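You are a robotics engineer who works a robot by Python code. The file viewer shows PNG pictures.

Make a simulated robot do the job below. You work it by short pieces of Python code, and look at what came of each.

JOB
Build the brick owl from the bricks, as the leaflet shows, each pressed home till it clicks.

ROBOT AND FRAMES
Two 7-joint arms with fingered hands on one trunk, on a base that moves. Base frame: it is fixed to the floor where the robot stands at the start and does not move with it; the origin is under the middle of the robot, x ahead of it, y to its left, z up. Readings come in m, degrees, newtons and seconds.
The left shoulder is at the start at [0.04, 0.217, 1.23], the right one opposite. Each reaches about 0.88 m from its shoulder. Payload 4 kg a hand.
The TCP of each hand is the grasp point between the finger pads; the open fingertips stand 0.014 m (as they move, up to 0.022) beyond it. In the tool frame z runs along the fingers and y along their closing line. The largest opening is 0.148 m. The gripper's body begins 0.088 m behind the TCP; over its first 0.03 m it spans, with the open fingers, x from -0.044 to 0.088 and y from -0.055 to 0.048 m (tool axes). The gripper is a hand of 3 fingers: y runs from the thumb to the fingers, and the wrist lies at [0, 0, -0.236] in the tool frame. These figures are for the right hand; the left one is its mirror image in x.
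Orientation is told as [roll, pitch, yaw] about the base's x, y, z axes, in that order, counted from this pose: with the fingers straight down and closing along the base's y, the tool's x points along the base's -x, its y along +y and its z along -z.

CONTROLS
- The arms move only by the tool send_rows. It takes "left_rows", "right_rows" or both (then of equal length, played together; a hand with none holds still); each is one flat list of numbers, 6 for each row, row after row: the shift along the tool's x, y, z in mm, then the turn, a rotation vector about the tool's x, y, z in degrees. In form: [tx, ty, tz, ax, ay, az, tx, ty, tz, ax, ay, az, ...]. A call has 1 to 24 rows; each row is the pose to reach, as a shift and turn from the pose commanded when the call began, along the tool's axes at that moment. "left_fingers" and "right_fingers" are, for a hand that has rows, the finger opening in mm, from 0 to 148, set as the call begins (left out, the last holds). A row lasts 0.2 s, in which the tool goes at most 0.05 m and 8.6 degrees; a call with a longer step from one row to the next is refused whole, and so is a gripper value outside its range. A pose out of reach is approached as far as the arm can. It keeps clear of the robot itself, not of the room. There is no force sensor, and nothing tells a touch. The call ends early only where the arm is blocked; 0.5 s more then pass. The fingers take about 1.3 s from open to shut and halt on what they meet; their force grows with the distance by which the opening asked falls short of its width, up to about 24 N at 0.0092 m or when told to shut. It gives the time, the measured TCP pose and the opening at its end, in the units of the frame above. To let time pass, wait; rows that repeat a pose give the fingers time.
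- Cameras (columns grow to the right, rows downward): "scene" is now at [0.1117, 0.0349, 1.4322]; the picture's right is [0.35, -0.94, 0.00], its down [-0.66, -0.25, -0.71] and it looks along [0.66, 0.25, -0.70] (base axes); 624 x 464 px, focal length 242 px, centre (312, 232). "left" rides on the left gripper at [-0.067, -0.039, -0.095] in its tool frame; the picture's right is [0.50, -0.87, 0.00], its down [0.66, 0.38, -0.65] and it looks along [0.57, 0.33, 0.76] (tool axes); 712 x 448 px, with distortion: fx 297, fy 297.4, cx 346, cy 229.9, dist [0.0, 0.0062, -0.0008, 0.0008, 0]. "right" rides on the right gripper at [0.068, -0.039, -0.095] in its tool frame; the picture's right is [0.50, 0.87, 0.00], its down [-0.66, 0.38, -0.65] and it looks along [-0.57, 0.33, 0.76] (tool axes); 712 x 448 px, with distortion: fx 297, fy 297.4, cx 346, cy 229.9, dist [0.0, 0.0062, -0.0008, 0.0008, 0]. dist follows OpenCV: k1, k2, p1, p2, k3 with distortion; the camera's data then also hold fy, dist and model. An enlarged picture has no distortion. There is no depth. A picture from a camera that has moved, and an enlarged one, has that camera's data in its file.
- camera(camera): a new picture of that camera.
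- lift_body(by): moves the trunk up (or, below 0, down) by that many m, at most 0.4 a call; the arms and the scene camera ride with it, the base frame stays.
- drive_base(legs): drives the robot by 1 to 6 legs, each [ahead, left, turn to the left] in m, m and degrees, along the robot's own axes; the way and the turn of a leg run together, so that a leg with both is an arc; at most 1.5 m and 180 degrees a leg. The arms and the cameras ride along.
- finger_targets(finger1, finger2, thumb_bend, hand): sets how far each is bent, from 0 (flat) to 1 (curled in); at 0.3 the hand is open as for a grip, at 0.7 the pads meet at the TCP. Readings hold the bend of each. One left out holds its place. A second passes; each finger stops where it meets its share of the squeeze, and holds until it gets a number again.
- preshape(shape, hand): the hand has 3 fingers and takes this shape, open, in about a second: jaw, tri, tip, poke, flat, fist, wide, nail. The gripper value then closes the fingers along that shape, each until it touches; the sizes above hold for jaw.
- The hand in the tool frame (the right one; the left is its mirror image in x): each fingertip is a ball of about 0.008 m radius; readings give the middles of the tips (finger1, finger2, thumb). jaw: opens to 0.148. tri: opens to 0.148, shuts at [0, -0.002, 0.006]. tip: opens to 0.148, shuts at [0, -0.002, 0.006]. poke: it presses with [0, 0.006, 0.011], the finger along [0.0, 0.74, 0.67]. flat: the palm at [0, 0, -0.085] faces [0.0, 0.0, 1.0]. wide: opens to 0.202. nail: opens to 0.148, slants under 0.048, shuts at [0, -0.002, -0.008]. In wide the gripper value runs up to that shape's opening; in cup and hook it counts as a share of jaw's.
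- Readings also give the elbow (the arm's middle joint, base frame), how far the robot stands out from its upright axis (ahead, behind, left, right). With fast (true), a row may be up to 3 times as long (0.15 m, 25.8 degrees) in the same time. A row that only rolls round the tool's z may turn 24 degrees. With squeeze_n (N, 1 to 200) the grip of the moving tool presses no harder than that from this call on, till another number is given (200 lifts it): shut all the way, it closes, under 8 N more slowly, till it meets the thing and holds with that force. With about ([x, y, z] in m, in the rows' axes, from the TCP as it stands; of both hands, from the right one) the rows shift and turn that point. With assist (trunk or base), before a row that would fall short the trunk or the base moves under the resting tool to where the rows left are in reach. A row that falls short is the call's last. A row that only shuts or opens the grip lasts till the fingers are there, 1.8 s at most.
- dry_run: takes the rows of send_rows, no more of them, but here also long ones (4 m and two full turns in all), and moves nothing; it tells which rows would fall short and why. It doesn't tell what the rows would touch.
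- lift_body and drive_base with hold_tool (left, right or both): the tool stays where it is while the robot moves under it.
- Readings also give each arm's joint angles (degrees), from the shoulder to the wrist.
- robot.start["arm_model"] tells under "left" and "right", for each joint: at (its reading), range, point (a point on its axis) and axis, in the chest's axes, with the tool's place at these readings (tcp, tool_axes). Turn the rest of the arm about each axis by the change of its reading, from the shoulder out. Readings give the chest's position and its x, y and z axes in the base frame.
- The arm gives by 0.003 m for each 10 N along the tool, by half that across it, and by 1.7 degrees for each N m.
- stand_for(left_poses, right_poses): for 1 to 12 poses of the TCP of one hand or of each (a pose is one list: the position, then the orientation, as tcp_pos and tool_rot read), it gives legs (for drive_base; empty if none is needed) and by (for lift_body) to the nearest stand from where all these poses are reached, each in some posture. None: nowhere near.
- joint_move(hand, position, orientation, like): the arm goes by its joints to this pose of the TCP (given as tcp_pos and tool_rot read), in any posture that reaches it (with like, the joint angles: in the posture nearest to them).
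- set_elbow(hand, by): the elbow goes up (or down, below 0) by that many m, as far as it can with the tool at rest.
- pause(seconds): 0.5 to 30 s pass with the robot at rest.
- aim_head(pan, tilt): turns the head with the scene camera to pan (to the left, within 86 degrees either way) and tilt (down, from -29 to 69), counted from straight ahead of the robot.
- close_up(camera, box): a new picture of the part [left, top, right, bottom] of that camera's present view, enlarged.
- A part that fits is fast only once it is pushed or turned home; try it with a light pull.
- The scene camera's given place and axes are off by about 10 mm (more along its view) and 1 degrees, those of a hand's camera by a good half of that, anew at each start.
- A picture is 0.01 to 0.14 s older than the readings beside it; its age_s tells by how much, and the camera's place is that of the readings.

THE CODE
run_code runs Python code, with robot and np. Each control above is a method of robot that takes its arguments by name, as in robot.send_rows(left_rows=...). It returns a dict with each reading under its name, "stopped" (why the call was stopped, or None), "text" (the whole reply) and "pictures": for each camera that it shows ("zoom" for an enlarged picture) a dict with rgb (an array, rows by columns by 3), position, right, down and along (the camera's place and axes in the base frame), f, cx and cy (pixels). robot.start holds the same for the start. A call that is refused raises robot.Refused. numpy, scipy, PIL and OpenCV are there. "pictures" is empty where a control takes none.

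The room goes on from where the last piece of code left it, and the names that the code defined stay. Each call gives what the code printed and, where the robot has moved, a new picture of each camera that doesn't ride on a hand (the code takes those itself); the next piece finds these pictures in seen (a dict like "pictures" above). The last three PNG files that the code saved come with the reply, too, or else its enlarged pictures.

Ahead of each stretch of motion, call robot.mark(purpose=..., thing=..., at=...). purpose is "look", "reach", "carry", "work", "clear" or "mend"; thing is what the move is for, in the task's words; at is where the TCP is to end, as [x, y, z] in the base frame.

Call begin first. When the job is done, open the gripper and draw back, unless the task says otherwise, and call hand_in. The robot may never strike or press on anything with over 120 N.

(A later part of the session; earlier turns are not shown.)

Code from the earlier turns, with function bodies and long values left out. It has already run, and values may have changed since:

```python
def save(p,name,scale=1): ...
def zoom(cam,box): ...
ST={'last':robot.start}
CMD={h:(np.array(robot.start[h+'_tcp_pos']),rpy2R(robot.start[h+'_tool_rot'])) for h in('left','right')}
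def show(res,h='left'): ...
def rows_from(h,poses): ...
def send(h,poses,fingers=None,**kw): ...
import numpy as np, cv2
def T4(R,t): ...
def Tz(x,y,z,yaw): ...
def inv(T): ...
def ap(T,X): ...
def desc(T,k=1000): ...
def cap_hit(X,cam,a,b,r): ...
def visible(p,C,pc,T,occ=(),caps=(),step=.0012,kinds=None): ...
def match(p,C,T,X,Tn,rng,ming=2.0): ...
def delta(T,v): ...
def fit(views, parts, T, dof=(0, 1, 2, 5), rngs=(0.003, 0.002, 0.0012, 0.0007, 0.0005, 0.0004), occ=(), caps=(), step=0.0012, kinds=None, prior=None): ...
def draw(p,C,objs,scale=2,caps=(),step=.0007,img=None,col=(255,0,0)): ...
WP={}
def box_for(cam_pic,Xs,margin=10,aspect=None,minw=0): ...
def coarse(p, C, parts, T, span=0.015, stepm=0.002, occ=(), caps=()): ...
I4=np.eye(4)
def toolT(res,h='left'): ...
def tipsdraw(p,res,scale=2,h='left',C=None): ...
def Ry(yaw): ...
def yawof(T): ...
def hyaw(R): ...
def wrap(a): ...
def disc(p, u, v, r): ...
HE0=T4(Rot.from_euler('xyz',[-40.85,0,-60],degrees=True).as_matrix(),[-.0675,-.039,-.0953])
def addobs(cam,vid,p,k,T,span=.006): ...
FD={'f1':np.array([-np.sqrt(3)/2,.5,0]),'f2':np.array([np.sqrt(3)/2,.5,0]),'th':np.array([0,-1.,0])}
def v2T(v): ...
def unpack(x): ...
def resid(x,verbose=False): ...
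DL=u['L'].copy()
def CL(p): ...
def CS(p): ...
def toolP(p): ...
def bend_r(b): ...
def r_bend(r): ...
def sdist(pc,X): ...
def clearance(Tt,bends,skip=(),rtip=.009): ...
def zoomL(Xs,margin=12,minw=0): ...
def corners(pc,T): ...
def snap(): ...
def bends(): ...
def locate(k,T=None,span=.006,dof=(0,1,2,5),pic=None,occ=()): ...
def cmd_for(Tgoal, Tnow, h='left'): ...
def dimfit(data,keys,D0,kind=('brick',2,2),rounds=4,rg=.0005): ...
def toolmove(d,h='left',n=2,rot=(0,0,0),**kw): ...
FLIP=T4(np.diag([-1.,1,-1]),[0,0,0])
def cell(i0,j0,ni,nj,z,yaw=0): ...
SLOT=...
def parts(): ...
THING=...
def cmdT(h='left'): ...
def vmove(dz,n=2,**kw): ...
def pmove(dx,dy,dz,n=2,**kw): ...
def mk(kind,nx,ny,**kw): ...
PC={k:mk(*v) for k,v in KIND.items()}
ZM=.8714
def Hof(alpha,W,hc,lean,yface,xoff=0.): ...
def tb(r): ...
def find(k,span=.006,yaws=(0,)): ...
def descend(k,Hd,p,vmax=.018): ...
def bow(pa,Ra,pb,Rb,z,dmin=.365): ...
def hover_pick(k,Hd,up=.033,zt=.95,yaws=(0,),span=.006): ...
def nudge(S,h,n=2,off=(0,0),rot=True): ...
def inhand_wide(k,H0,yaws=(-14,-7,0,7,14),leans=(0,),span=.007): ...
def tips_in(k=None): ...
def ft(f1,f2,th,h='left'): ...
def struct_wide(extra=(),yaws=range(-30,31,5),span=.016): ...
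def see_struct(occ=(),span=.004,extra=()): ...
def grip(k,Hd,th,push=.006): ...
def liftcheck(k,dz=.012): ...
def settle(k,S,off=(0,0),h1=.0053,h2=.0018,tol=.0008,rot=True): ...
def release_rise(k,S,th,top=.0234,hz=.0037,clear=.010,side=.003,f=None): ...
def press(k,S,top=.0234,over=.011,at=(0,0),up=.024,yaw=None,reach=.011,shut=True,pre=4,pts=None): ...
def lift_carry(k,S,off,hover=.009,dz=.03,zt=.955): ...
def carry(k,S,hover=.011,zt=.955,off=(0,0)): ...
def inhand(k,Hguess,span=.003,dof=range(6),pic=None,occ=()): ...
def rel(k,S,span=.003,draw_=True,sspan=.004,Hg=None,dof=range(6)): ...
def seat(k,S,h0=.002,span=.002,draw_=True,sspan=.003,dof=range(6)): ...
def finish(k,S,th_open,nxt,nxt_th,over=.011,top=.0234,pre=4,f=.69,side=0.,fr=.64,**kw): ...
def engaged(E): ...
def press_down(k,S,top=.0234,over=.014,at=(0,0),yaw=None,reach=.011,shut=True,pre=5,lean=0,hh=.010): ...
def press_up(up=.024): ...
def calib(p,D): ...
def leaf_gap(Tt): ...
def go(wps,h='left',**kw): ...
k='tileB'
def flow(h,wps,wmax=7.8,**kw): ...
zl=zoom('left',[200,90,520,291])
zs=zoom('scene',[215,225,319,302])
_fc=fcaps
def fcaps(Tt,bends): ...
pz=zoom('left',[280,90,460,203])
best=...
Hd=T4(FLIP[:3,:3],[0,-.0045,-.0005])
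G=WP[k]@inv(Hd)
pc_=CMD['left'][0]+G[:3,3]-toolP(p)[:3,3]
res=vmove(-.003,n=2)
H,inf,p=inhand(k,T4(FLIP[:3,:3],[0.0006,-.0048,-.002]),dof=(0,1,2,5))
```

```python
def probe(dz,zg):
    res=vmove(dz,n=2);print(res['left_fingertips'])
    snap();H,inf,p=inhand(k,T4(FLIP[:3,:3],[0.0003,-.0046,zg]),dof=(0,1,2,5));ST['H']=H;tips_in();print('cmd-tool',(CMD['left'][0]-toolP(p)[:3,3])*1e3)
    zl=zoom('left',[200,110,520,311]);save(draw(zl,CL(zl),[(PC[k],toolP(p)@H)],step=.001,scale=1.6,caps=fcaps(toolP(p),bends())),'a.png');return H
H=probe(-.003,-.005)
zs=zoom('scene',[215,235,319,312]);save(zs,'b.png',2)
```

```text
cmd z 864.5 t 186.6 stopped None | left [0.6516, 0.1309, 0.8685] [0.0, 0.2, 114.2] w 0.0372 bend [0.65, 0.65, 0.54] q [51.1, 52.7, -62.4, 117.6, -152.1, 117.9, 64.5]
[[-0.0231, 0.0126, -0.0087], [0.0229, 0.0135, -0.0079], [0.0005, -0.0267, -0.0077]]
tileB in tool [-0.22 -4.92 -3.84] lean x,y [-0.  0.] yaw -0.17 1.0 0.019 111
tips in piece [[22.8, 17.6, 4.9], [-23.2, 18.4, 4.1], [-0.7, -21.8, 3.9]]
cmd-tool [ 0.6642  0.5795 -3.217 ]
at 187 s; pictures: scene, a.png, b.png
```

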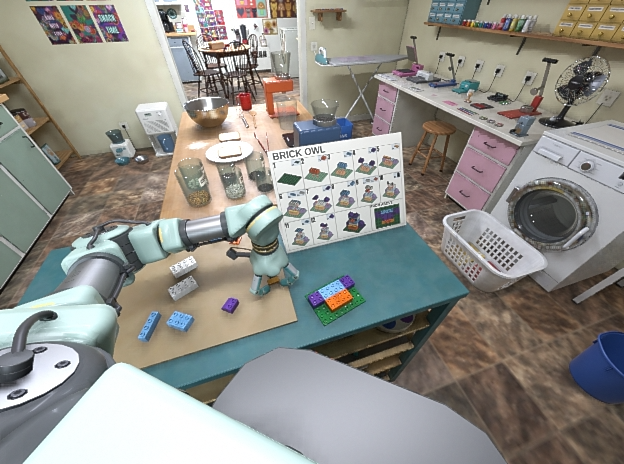

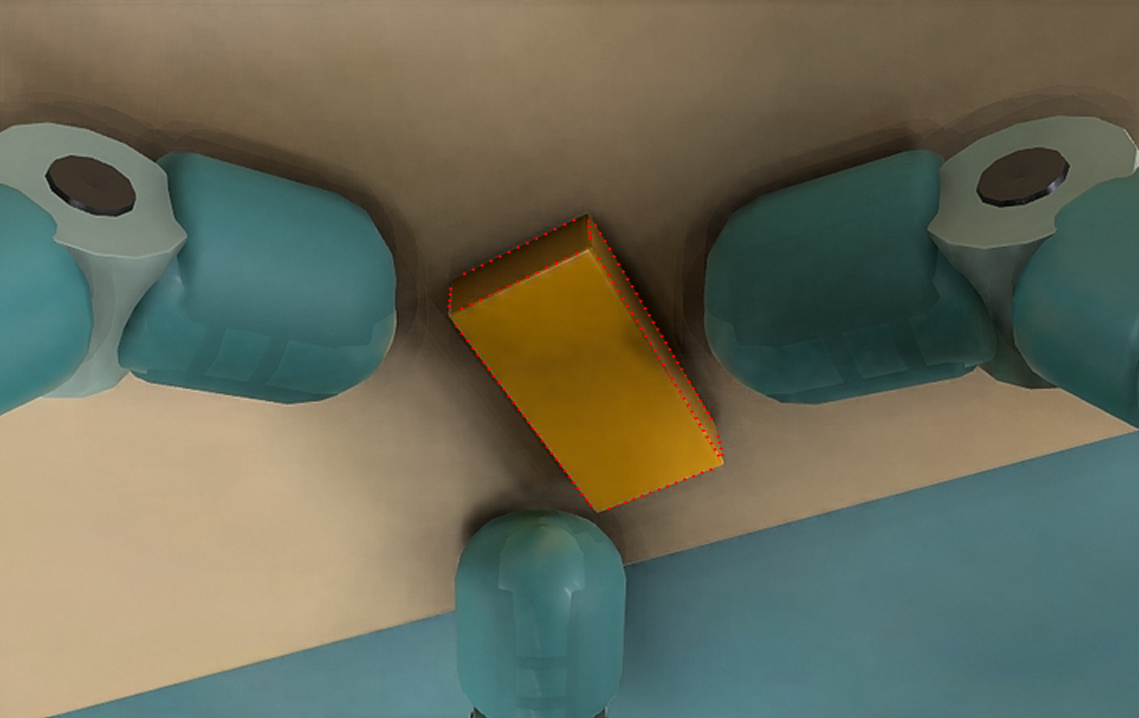

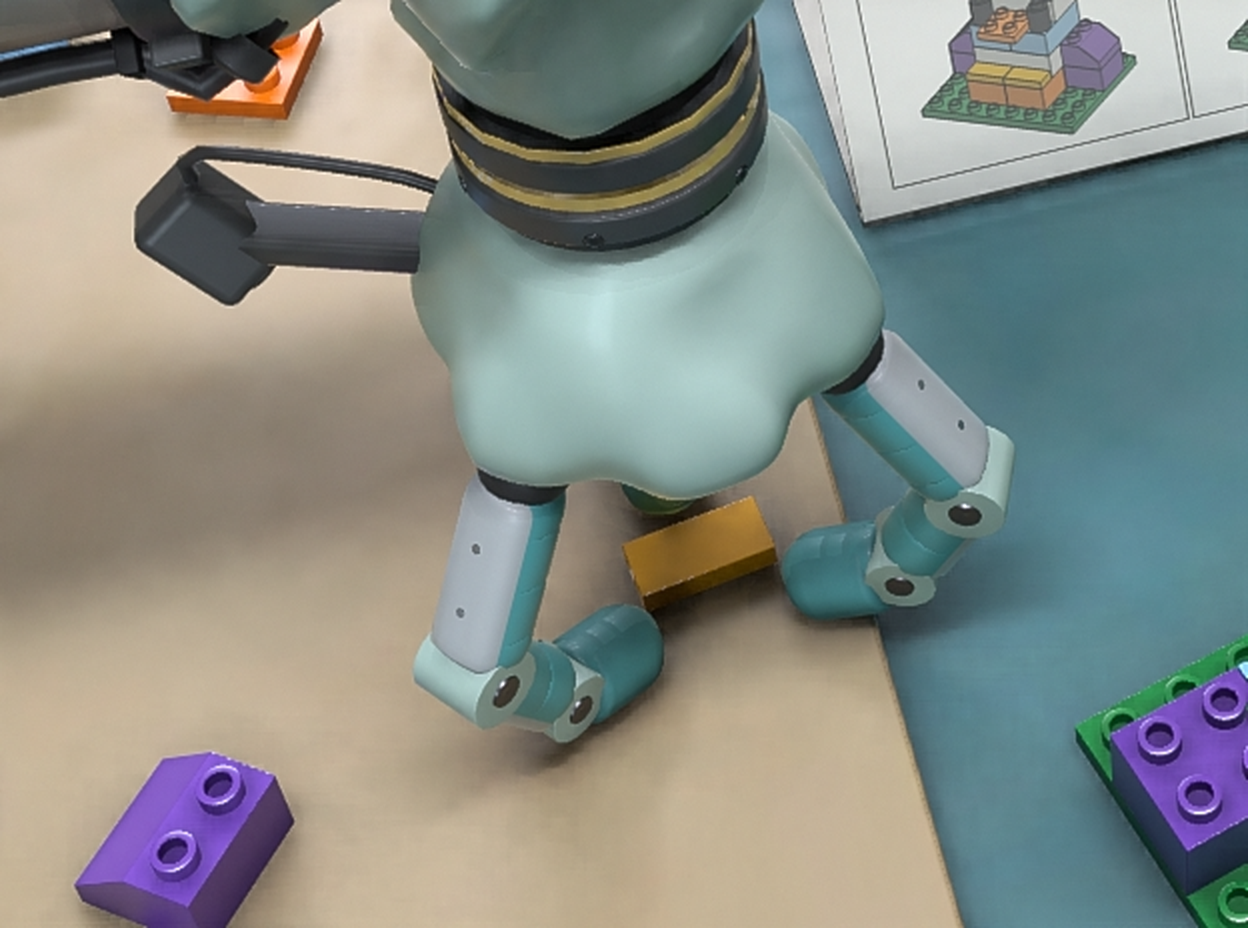

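```python
p0,Rc=CMD['left']
res=send('left',[(p0+[0,0,.0008],Rc),(p0+[0,0,.0008],Rc)],fingers=0,squeeze_n=6);show(res);print(res['left_fingertips'])
snap();H,inf,p=inhand(k,T4(FLIP[:3,:3],[0,-.004,-.0036]),span=.005);ST['H']=H;tips_in();print('cmd-tool',(CMD['left'][0]-toolP(p)[:3,3])*1e3)
zl=zoom('left',[230,130,470,281]);save(draw(zl,CL(zl),[(PC[k],toolP(p)@H)],step=.001,scale=1.6,caps=fcaps(toolP(p),bends())),'a.png')
zs=zoom('scene',[215,235,319,312]);save(zs,'b.png',1.5)
```

```text
t 187.6 stopped None | left [0.6516, 0.1309, 0.8683] [0.0, 0.2, 114.2] w 0.018 bend [0.71, 0.71, 0.59] q [51.1, 52.7, -62.4, 117.6, -152.1, 117.9, 64.5]
[[-0.0134, 0.008, -0.0075], [0.0132, 0.0081, -0.0076], [0.0, -0.0169, -0.0077]]
tileB in tool [-0.37 -5.04 -4.31] lean x,y [ 0.8  -0.31] yaw -0.22 1.0 0.024 58
tips in piece [[13.0, 13.1, 2.9], [-13.6, 13.1, 3.4], [-0.3, -11.8, 3.5]]
cmd-tool [ 0.6531  0.6481 -2.1906]
at 188 s; pictures: scene, a.png, b.png
```

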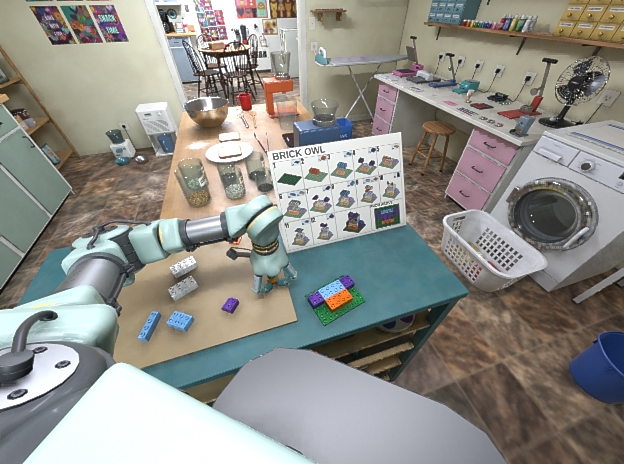

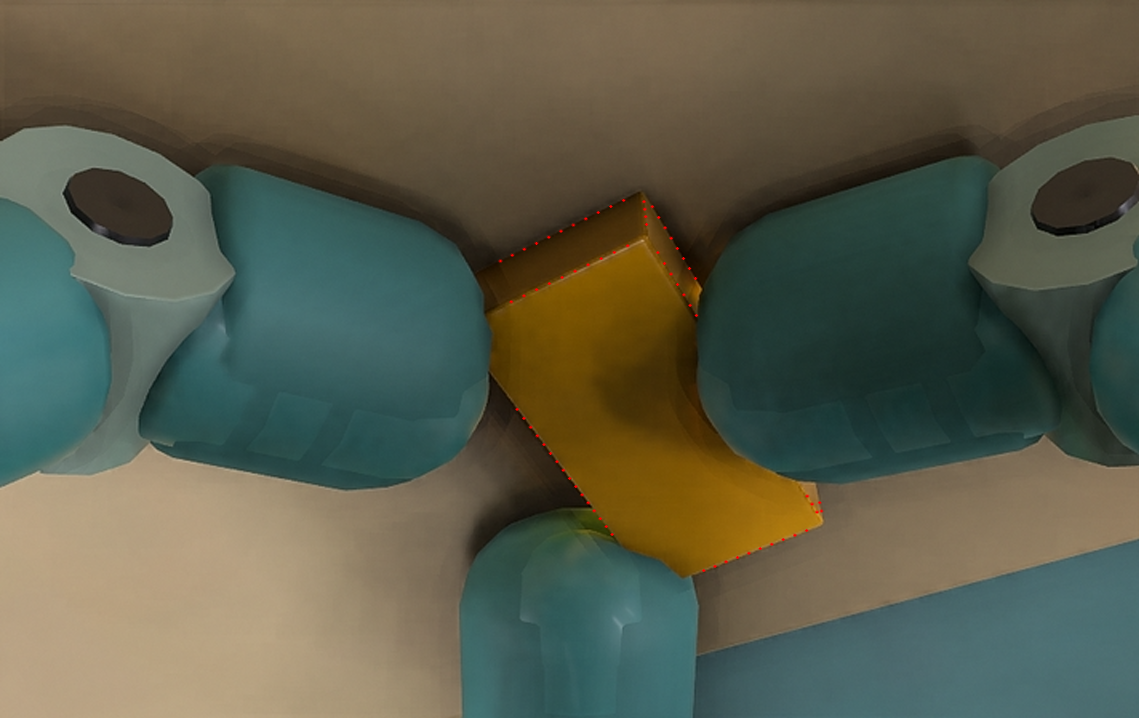

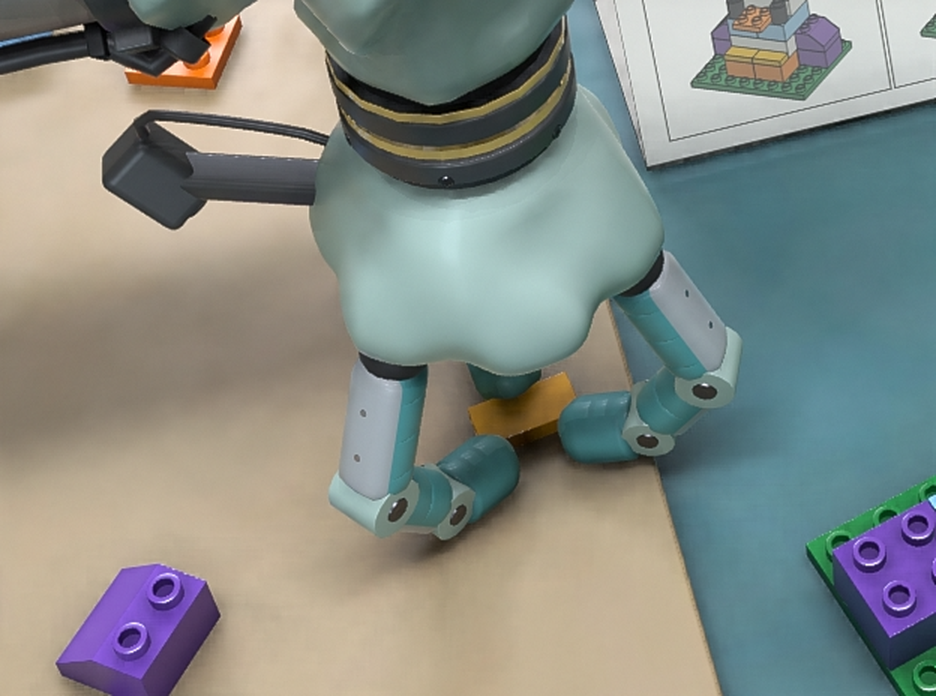

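```python
import inspect
names=['send','go','vmove','toolmove','pmove','ft','fcaps','clearance','find','Hof','hover_pick','descend','grip','inhand','tips_in','liftcheck','carry','lift_carry','see_struct','rel','nudge','settle','engaged','release_rise','press_down','press_up','seat','finish']
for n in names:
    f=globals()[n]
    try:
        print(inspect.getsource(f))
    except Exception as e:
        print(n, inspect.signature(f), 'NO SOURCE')
```

```text
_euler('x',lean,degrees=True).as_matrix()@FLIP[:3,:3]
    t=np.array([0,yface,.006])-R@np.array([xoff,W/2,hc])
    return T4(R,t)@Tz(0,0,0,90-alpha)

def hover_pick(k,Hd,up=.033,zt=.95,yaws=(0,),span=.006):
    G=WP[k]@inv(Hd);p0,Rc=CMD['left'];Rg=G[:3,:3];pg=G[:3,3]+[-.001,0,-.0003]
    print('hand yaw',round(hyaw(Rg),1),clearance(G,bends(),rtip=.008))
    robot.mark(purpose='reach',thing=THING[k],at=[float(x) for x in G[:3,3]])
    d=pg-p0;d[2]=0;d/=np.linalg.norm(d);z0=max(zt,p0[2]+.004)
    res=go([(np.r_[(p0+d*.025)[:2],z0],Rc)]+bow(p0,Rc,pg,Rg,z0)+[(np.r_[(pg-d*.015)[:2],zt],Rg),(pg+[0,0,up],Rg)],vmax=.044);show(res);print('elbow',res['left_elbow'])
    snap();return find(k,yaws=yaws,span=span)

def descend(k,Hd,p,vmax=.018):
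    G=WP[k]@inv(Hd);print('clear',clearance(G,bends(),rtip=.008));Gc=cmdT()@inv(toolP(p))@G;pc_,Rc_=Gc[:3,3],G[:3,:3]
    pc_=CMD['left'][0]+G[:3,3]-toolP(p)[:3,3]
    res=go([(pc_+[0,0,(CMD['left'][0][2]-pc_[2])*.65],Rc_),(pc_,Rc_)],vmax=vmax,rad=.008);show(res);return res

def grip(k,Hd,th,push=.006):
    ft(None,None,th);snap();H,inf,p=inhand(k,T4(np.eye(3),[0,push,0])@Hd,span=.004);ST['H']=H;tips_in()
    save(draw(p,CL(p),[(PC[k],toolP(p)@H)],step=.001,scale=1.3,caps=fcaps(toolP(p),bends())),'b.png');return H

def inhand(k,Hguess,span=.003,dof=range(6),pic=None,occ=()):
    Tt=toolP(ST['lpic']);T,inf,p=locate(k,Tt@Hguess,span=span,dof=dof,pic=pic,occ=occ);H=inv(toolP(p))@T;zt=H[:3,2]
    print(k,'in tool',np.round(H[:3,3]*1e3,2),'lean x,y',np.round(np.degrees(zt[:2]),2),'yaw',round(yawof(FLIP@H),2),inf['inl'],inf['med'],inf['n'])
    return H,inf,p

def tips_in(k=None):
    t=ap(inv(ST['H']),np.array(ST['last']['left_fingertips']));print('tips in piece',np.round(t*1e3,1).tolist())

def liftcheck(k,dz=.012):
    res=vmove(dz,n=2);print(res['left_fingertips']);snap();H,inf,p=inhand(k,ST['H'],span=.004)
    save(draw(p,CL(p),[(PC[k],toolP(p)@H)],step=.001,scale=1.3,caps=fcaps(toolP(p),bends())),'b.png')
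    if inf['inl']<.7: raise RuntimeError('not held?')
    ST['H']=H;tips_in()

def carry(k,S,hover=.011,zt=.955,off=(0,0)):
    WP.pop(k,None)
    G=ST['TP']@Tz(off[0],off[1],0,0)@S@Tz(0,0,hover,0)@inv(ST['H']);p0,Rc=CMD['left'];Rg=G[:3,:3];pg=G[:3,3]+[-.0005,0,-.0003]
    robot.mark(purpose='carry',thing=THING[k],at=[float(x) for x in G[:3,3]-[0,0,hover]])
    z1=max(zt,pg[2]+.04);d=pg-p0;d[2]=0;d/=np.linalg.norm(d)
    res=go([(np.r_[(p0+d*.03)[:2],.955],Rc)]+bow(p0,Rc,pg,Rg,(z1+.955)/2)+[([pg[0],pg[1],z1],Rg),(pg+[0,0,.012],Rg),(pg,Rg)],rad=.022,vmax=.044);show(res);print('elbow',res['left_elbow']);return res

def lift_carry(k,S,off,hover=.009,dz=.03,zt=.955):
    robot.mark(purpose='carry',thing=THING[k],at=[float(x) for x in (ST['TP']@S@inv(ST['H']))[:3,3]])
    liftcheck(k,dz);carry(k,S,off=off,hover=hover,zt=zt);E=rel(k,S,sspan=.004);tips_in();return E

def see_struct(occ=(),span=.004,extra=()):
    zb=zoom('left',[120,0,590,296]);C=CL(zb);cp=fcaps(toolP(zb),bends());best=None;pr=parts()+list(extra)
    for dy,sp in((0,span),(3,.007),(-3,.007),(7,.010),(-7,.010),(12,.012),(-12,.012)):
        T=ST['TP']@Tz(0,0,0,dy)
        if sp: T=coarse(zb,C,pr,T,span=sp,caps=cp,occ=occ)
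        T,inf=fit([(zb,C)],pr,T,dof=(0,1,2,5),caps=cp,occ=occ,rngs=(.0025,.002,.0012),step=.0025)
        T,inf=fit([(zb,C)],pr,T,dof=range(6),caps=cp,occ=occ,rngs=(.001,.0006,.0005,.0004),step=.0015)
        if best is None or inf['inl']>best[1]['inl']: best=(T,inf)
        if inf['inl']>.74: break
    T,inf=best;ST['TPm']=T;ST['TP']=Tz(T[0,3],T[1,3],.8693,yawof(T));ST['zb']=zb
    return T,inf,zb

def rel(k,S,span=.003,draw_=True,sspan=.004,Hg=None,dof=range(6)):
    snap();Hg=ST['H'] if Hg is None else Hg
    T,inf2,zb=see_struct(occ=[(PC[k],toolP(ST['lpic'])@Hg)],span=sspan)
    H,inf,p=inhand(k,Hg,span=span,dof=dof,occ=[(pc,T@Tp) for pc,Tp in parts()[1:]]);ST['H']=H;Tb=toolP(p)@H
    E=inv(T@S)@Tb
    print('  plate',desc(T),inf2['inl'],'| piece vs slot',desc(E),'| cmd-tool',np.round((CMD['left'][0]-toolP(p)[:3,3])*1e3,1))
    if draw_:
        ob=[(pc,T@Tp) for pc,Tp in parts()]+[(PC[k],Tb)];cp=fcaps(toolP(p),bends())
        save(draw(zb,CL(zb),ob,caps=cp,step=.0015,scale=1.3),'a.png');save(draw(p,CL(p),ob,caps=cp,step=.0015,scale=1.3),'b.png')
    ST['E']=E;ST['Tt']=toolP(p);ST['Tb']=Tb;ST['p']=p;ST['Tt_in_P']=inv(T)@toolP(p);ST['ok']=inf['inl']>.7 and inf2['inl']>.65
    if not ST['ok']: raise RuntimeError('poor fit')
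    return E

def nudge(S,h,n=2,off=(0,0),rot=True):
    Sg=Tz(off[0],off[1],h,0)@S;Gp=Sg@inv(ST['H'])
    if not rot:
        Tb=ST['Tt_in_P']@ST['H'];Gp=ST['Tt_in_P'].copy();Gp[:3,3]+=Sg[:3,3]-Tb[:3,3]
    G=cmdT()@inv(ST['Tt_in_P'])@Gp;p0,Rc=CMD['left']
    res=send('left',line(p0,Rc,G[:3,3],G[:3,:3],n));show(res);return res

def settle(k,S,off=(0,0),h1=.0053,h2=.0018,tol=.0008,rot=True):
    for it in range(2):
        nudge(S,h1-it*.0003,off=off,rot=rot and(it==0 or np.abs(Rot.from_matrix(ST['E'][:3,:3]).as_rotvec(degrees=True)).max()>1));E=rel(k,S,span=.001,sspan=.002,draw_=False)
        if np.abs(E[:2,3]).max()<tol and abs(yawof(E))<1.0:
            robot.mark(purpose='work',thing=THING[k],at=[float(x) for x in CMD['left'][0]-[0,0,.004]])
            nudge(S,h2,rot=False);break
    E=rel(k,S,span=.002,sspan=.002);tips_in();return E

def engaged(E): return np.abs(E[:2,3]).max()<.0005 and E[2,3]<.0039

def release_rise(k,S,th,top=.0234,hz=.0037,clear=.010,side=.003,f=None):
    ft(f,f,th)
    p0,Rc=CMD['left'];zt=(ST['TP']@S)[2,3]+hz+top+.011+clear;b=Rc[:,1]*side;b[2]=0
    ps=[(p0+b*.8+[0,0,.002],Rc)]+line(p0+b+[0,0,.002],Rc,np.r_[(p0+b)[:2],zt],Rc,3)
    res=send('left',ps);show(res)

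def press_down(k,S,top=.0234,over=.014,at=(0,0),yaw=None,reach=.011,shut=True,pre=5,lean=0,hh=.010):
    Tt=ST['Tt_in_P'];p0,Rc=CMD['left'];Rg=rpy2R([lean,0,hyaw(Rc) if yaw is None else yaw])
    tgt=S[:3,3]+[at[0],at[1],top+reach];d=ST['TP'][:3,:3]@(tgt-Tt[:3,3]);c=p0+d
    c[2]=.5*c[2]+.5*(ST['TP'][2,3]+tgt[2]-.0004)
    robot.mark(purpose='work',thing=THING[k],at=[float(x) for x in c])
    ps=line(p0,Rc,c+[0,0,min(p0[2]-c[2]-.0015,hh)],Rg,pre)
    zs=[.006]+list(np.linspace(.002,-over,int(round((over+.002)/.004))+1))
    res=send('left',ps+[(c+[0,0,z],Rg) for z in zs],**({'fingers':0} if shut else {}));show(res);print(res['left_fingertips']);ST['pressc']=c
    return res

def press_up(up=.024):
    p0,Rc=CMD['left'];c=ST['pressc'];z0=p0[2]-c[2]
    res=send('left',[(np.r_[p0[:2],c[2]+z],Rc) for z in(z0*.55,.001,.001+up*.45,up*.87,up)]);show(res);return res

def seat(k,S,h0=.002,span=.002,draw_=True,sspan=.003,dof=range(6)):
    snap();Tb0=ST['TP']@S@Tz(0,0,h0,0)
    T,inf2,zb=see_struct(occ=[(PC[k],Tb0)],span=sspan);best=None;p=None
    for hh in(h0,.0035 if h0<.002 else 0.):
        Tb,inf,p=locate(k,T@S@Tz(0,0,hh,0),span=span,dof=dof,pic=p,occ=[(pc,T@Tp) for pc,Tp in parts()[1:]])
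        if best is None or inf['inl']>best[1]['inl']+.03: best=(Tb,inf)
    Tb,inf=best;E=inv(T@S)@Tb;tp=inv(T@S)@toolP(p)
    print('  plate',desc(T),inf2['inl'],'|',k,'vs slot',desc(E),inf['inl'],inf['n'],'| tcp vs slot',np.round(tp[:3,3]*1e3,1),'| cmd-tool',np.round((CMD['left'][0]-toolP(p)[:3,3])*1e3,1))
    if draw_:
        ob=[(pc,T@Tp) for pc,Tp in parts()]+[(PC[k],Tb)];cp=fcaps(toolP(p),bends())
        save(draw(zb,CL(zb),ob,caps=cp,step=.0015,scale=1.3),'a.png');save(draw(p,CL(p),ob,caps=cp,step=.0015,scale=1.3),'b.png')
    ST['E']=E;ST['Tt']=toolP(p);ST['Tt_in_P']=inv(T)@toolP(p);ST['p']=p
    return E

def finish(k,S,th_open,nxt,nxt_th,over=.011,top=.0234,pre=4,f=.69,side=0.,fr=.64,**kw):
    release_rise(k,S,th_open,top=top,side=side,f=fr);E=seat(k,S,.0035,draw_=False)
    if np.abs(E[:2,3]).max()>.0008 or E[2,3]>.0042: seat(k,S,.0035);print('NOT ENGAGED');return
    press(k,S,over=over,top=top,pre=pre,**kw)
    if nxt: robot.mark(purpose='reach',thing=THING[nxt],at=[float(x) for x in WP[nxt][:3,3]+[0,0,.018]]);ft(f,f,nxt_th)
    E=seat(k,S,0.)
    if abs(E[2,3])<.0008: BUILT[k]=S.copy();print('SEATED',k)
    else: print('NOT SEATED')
at 188 s; pictures: none, as the robot has not moved
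```

```python
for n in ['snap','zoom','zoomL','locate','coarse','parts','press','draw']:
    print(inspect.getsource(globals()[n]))
for k_,S_ in SLOT.items(): print(k_,desc(S_))
print(PC.keys(), THING)
```

```text
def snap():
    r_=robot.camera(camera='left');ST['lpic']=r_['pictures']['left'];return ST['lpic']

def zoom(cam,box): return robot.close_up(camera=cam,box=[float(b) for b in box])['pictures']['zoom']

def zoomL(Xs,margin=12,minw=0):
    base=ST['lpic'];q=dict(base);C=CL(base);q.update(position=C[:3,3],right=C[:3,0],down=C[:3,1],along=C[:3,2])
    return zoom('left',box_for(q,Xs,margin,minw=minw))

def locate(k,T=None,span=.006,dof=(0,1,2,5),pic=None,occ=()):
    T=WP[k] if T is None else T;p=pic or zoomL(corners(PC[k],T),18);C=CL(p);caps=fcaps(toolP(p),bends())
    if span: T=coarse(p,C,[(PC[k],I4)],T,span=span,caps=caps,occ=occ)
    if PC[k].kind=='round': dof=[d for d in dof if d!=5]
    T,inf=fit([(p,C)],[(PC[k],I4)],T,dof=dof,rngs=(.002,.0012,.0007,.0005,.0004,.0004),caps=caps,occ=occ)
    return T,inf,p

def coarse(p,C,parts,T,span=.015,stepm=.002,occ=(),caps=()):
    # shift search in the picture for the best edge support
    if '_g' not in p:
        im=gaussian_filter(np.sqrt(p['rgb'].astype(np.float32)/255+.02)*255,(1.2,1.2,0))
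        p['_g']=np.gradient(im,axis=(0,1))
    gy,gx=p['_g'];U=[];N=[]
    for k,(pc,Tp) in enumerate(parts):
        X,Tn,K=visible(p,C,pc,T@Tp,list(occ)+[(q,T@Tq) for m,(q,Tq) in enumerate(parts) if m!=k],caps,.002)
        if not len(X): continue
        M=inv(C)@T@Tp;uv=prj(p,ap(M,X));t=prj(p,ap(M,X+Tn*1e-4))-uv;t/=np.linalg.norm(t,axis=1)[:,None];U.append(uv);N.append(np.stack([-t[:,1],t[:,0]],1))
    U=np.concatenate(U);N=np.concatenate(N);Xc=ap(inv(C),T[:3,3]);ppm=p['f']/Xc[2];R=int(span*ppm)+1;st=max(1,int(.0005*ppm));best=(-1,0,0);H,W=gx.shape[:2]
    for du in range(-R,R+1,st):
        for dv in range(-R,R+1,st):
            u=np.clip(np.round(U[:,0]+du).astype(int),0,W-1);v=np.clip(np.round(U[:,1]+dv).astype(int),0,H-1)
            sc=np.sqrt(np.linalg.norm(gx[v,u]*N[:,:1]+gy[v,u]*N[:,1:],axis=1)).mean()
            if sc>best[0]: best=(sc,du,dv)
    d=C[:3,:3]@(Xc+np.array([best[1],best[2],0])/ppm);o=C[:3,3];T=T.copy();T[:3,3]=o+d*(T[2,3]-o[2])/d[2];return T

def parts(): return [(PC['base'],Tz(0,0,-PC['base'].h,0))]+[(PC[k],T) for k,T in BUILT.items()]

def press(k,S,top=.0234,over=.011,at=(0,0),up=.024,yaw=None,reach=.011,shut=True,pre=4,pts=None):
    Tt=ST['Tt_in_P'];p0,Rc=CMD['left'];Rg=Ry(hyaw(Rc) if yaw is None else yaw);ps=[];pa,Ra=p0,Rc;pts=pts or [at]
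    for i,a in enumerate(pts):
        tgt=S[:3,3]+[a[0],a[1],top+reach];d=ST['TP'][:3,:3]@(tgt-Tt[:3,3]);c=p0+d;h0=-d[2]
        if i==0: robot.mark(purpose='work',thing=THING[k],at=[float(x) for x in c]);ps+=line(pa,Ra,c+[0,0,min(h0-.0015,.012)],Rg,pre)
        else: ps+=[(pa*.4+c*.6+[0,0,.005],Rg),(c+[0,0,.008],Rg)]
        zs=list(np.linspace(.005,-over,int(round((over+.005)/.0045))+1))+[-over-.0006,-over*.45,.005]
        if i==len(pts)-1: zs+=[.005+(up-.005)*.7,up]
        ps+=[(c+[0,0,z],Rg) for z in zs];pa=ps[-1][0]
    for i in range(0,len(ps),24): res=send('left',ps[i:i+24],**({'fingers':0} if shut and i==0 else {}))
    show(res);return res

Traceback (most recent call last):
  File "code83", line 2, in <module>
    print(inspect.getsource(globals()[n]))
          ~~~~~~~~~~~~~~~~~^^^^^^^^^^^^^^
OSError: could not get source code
at 188 s; pictures: none, as the robot has not moved
```

```python
for k_,S_ in SLOT.items(): print(k_,desc(S_))
print(list(PC.keys()), THING)
k='tileB'
print(k, desc(WP[k]), ST['last']['left_fingertips'], CMD['left'][0])
S=SLOT['t2']@Tz(0,0,0,180)
robot.mark(purpose='carry',thing=THING[k],at=[float(x) for x in (ST['TP']@S@inv(ST['H']))[:3,3]])
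res=vmove(.018,n=3);print(res['left_fingertips'])
snap();H,inf,p=inhand(k,ST['H'],span=.004)
save(draw(p,CL(p),[(PC[k],toolP(p)@H)],step=.001,scale=1.3),'b.png')
save(ST['lpic']['rgb'],'a.png')
```

```text
o1 xyz [-16. -16.   0.] rpy [0. 0. 0.]
o2 xyz [ 16. -16.   0.] rpy [0. 0. 0.]
b24 xyz [ 0. 16.  0.] rpy [0. 0. 0.]
pL xyz [-48.  16.   0.] rpy [0. 0. 0.]
pR xyz [48. 16.  0.] rpy [0. 0. 0.]
t1 xyz [-16.  -24.   19.2] rpy [0. 0. 0.]
t2 xyz [ 16.  -24.   19.2] rpy [0. 0. 0.]
b14 xyz [ 0.  24.  19.2] rpy [0. 0. 0.]
w1 xyz [ 0.   0.  19.2] rpy [0. 0. 0.]
wingL xyz [-48.   16.   19.2] rpy [  0.   0. 180.]
wingR xyz [48.  16.  19.2] rpy [0. 0. 0.]
bL xyz [-16.    8.   38.4] rpy [ 0.  0. 90.]
bR xyz [16.   8.  38.4] rpy [ 0.  0. 90.]
w2 xyz [ 0.  16.  57.6] rpy [0. 0. 0.]
beak xyz [  0.  -16.   57.6] rpy [0. 0. 0.]
eyeL xyz [-24.   -8.   57.6] rpy [0. 0. 0.]
eyeR xyz [24.  -8.  57.6] rpy [0. 0. 0.]
top xyz [ 0.   8.  76.8] rpy [0. 0. 0.]
earL xyz [-16.    0.   83.2] rpy [0. 0. 0.]
earR xyz [16.   0.  83.2] rpy [  0.   0. 180.]
['orangeA', 'orangeB', 'purpA', 'purpB', 'blk1', 'blk2', 'tileA', 'tileB', 'slopeA', 'slopeB', 'slopeC', 'slopeD', 'whiteA', 'whiteB', 'b14', 'b23A', 'b23B', 'p34', 'p22', 'b24', 'base'] {'orangeA': 'orange 2x2 brick', 'orangeB': 'orange 2x2 brick', 'purpA': 'purple 2x2 brick', 'purpB': 'purple 2x2 brick', 'blk1': 'black round brick', 'blk2': 'black round brick', 'tileA': 'yellow 1x2 tile', 'tileB': 'yellow 1x2 tile', 'slopeA': 'purple slope brick', 'slopeB': 'purple slope brick', 'slopeC': 'purple slope brick', 'slopeD': 'purple slope brick', 'whiteA': 'white 2x4 brick', 'whiteB': 'white 2x4 brick', 'b14': 'blue 1x4 brick', 'b23A': 'blue 2x3 brick', 'b23B': 'blue 2x3 brick', 'p34': 'blue 3x4 plate', 'p22': 'orange 2x2 plate', 'b24': 'blue 2x4 brick'}
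tileB xyz [655.39 133.25 871.4 ] rpy [  0.     0.   114.05] [[-0.0134, 0.008, -0.0075], [0.0132, 0.0081, -0.0076], [0.0, -0.0169, -0.0077]] [0.6525 0.13   0.8653]
cmd z 883.3 t 188.8 stopped None | left [0.6527, 0.1309, 0.884] [0.0, 0.1, 114.2] w 0.0085 bend [0.75, 0.75, 0.58] q [53.2, 53.3, -62.3, 118.8, -151.1, 119.9, 64.2]
[[-0.0066, 0.0035, -0.009], [0.0068, 0.0034, -0.0086], [-0.0007, -0.0182, -0.0074]]
tileB in tool [ 0.06 -5.15 -4.06] lean x,y [ -1.17 -19.51] yaw -0.27 0.97 0.019 29
at 189 s; pictures: scene, b.png, a.png
```

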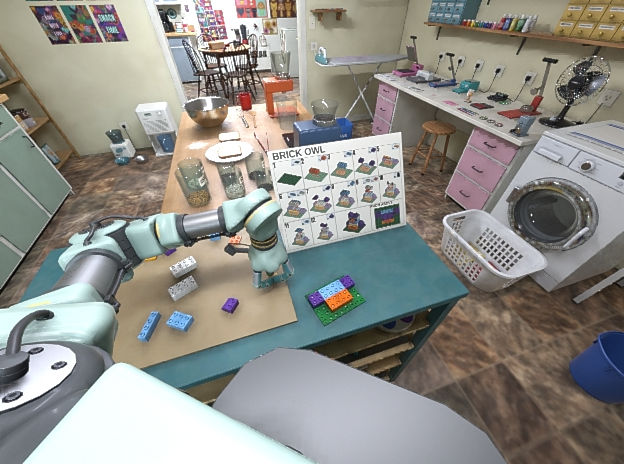

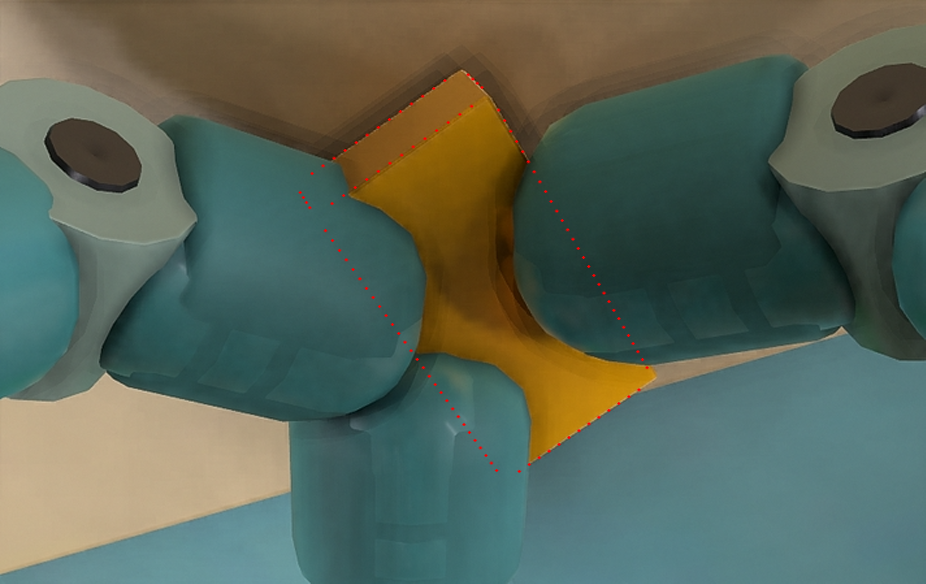

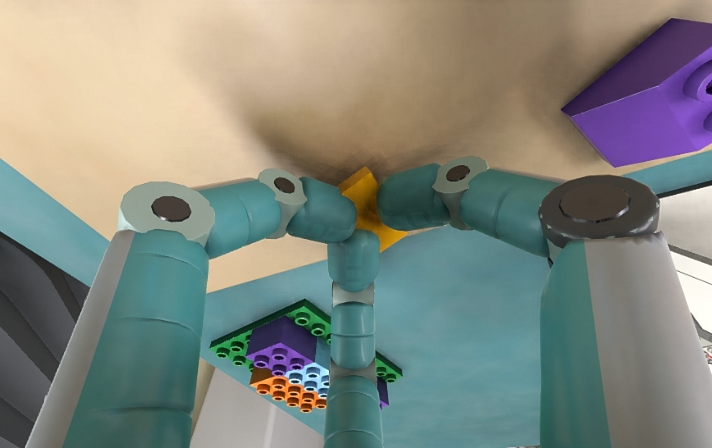

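```python
ST['H']=H;tips_in()
z=zoom('scene',[235,245,313,303]);save(z['rgb'],'a.png')
zl=zoom('left',[290,140,440,260]);save(zl['rgb'],'b.png')
print(ST['last']['text'])
```

```text
tips in piece [[6.5, 9.9, 1.8], [-6.9, 9.5, 1.2], [0.7, -11.1, 7.6]]
clock: 188.8
left_tcp_pos: [0.6527, 0.1309, 0.884]
left_tool_rot: [0.0, 0.1, 114.2]
left_gripper_width: 0.0085
left_shape: nail
left_bend: [0.75, 0.75, 0.58]
left_fingertips: [[-0.0066, 0.0035, -0.009], [0.0068, 0.0034, -0.0086], [-0.0007, -0.0182, -0.0074]]
left_joint angles: [53.2, 53.3, -62.3, 118.8, -151.1, 119.9, 64.2]
left_elbow: [0.5782, 0.3982, 1.0964]
right_tcp_pos: [0.2963, -0.3741, 1.1601]
right_tool_rot: [0.1, 0.0, -41.9]
right_gripper_width: 0.1479
right_shape: jaw
right_bend: [0.3, 0.3, 0.3]
right_fingertips: [[0.0708, 0.041, 0.0051], [-0.0714, 0.0409, 0.0062], [-0.0005, -0.0815, 0.0057]]
right_joint angles: [109.8, 74.6, -70.1, 137.1, -113.4, 144.3, 122.7]
right_elbow: [0.1039, -0.5428, 1.2815]
left joints allow a turn about the tool's z of: [260.0, -120.0]
trunk travel left (down, up): [-0.4, 0.106]
robot x, y, heading: [0.17, 0.0357, -22.0]
stands out: [0.468, 0.276, 0.568, 0.631]
chest position: [0.1735, 0.0314, 1.229]
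chest axes: [[0.9277, -0.3732, -0.0033], [0.3732, 0.9278, 0.0003], [0.0029, -0.0015, 1.0]]
head pan, tilt: [20.5, 44.6]
at 189 s; pictures: a.png, b.png
```

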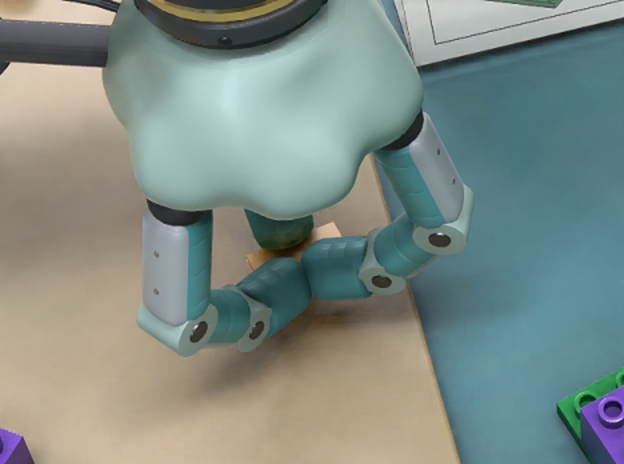

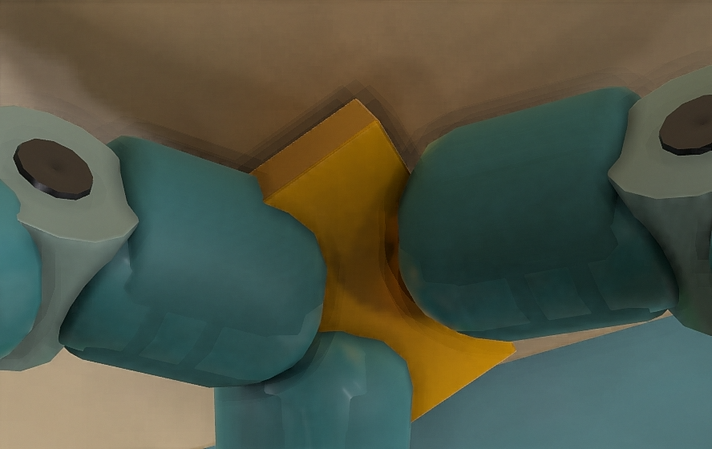

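```python
G=ST['TP']@S@Tz(0,0,.011,0)@inv(ST['H'])
print(desc(G))
r_=robot.dry_run(left_rows=rows_from('left',[(G[:3,3]+[0,0,.04],G[:3,:3]),(G[:3,3],G[:3,:3])]));print(r_['text'][:600])
if 'fall short' not in r_['text'] or 'no row' in r_['text'].lower():
    carry(k,S,hover=.011,zt=.945)
    E=rel(k,S,sspan=.004);tips_in()
```

```text
xyz [591.32 -60.59 893.94] rpy [-160.09    1.17  -59.06]
every row is in reach
left fingertips at the last pose, as now bent (base frame): [[0.583, -0.058, 0.902], [0.591, -0.069, 0.902], [0.605, -0.053, 0.907]]
t 191.7 stopped None | left [0.5904, -0.0594, 0.8938] [-19.9, -1.3, 120.9] w 0.0079 bend [0.75, 0.75, 0.58] q [84.5, 13.7, -105.8, 112.5, -148.4, 116.3, 115.4]
elbow [0.6441, 0.1414, 1.1907]
tileB in tool [ 0.22 -4.9  -3.78] lean x,y [ -1.03 -22.67] yaw 0.31 0.97 0.011 29
  plate xyz [603.64 -33.34 869.2 ] rpy [  0.11   0.06 -59.7 ] 0.87 | piece vs slot xyz [-0.92 -2.59 10.35] rpy [ 3.65 -0.24  0.59] | cmd-tool [ 0.2 -0.4  0.1]
tips in piece [[6.8, 9.8, 1.6], [-6.6, 9.5, 1.0], [0.8, -10.8, 8.6]]
at 192 s; pictures: scene, a.png, b.png
```

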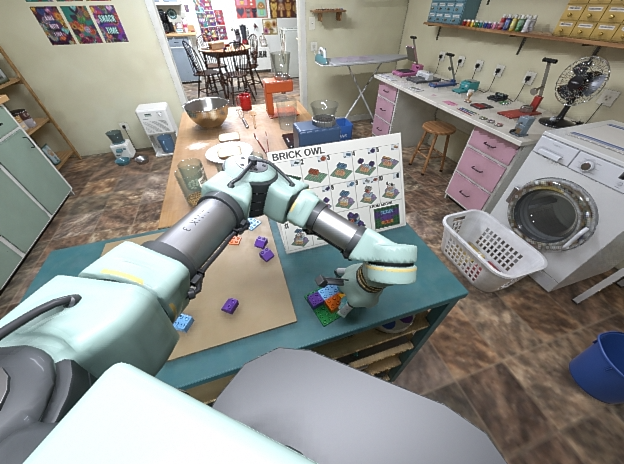

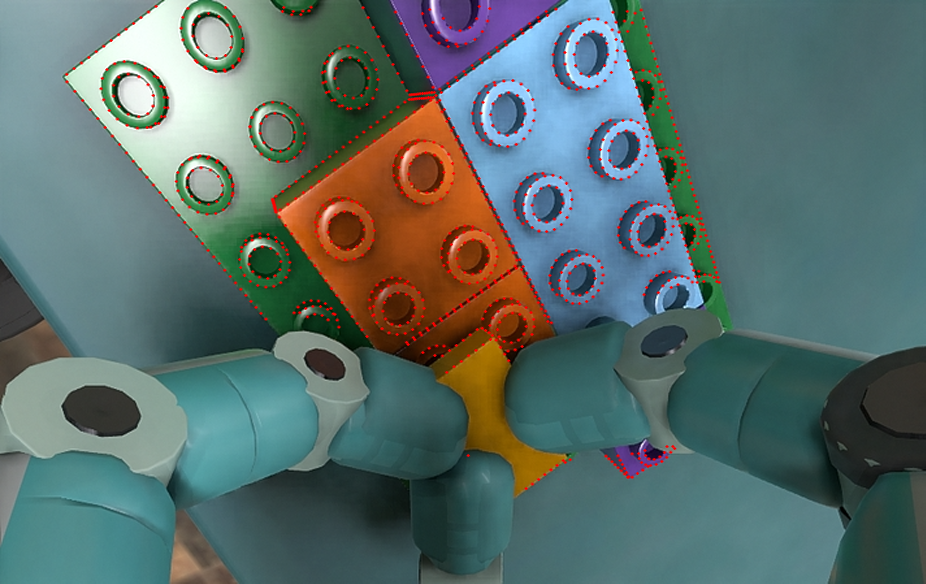

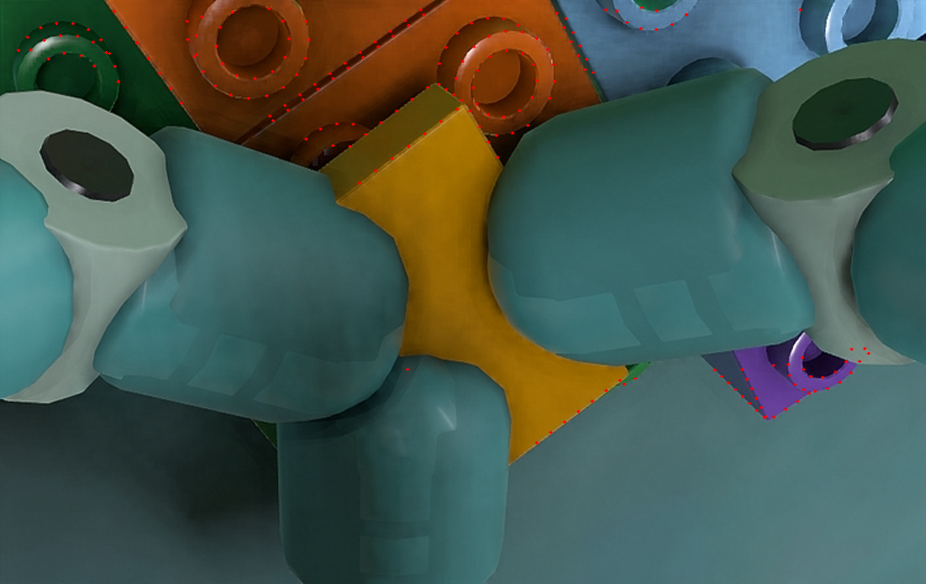

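```python
nudge(S,.0053);E=rel(k,S,span=.001,sspan=.002);tips_in()
```

```text
t 192.6 stopped None | left [0.5879, -0.0599, 0.8904] [-23.6, -0.9, 120.5] w 0.0079 bend [0.75, 0.75, 0.58] q [86.8, 10.5, -110.6, 112.8, -148.3, 115.3, 119.8]
tileB in tool [ 0.21 -5.43 -3.74] lean x,y [ -1.22 -20.79] yaw 1.99 0.94 0.017 31
  plate xyz [603.69 -32.31 868.58] rpy [  0.35   0.12 -59.75] 0.83 | piece vs slot xyz [-0.6  -1.67  6.6 ] rpy [-1.98  0.49  1.83] | cmd-tool [-1.1 -1.4 -0.2]
tips in piece [[7.1, 10.0, 1.8], [-6.3, 10.2, 1.2], [0.4, -10.6, 8.1]]
at 193 s; pictures: scene, a.png, b.png
```

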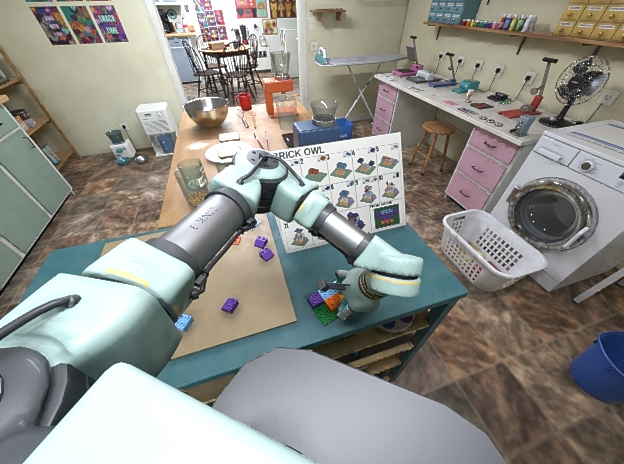

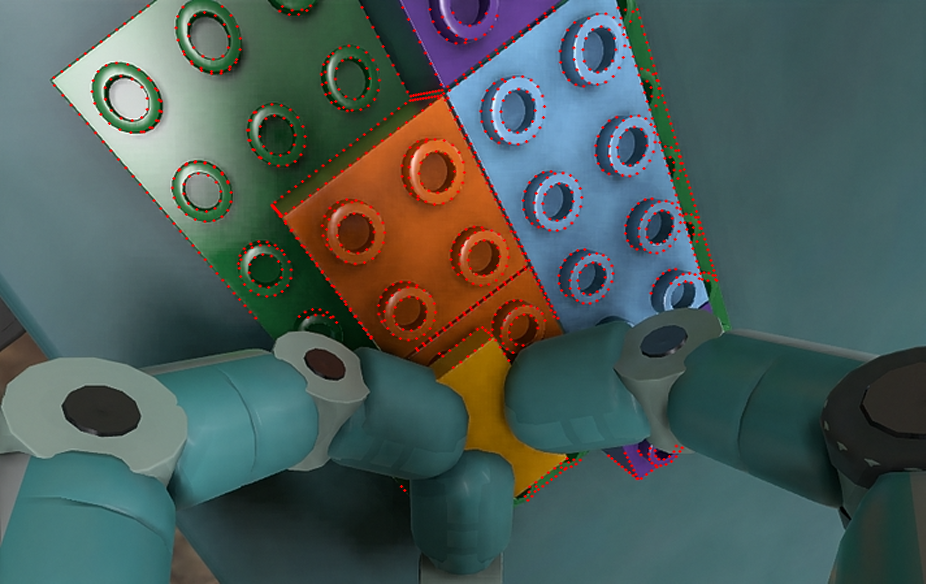

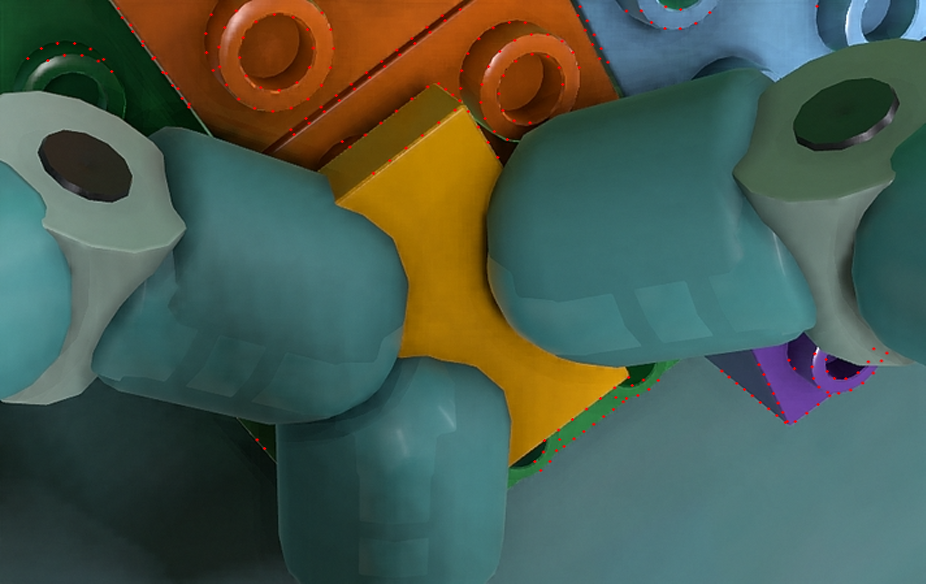

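```python
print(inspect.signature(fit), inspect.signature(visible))
p=ST['p'];C=CL(p);Tt=toolP(p)
def tight(cp,r=.0085): return [(a,b,r if i%3==0 else rr) for i,(a,b,rr) in enumerate(cp)]
for r in (.0105,.0095,.0085):
  for H0 in (ST['H'],H):
    T,inf=fit([(p,C)],[(PC[k],I4)],Tt@H0,dof=range(6),rngs=(.001,.0007,.0005,.0004,.0003,.0003),caps=tight(fcaps(Tt,bends()),r),step=.0004)
    Hh=inv(Tt)@T;print(r,np.round(Hh[:3,3]*1e3,2),np.round(np.degrees(Hh[:2,2]),2),round(yawof(FLIP@Hh),2),inf['inl'],inf['med'],inf['n'],desc(inv(ST['TPm']@S)@T))
save(draw(p,C,[(PC[k],T)],step=.0007,scale=1.5),'b.png')
```

```text
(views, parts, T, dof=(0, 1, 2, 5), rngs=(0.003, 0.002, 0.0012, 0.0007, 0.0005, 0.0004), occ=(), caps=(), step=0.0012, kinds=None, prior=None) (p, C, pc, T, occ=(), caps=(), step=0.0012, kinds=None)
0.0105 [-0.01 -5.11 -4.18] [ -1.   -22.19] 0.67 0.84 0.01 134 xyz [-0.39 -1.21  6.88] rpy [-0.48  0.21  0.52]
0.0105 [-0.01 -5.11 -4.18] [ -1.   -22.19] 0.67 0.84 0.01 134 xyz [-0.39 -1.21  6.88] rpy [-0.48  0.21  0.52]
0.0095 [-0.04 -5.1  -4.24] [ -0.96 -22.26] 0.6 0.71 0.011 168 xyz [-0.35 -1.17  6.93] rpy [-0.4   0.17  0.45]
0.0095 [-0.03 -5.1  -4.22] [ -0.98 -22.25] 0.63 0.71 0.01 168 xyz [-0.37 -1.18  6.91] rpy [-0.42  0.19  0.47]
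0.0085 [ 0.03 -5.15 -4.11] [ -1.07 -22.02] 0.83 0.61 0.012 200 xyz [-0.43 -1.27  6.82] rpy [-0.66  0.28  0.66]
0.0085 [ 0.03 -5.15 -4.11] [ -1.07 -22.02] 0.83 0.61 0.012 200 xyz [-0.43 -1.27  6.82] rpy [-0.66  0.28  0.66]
at 193 s; pictures: b.png
```

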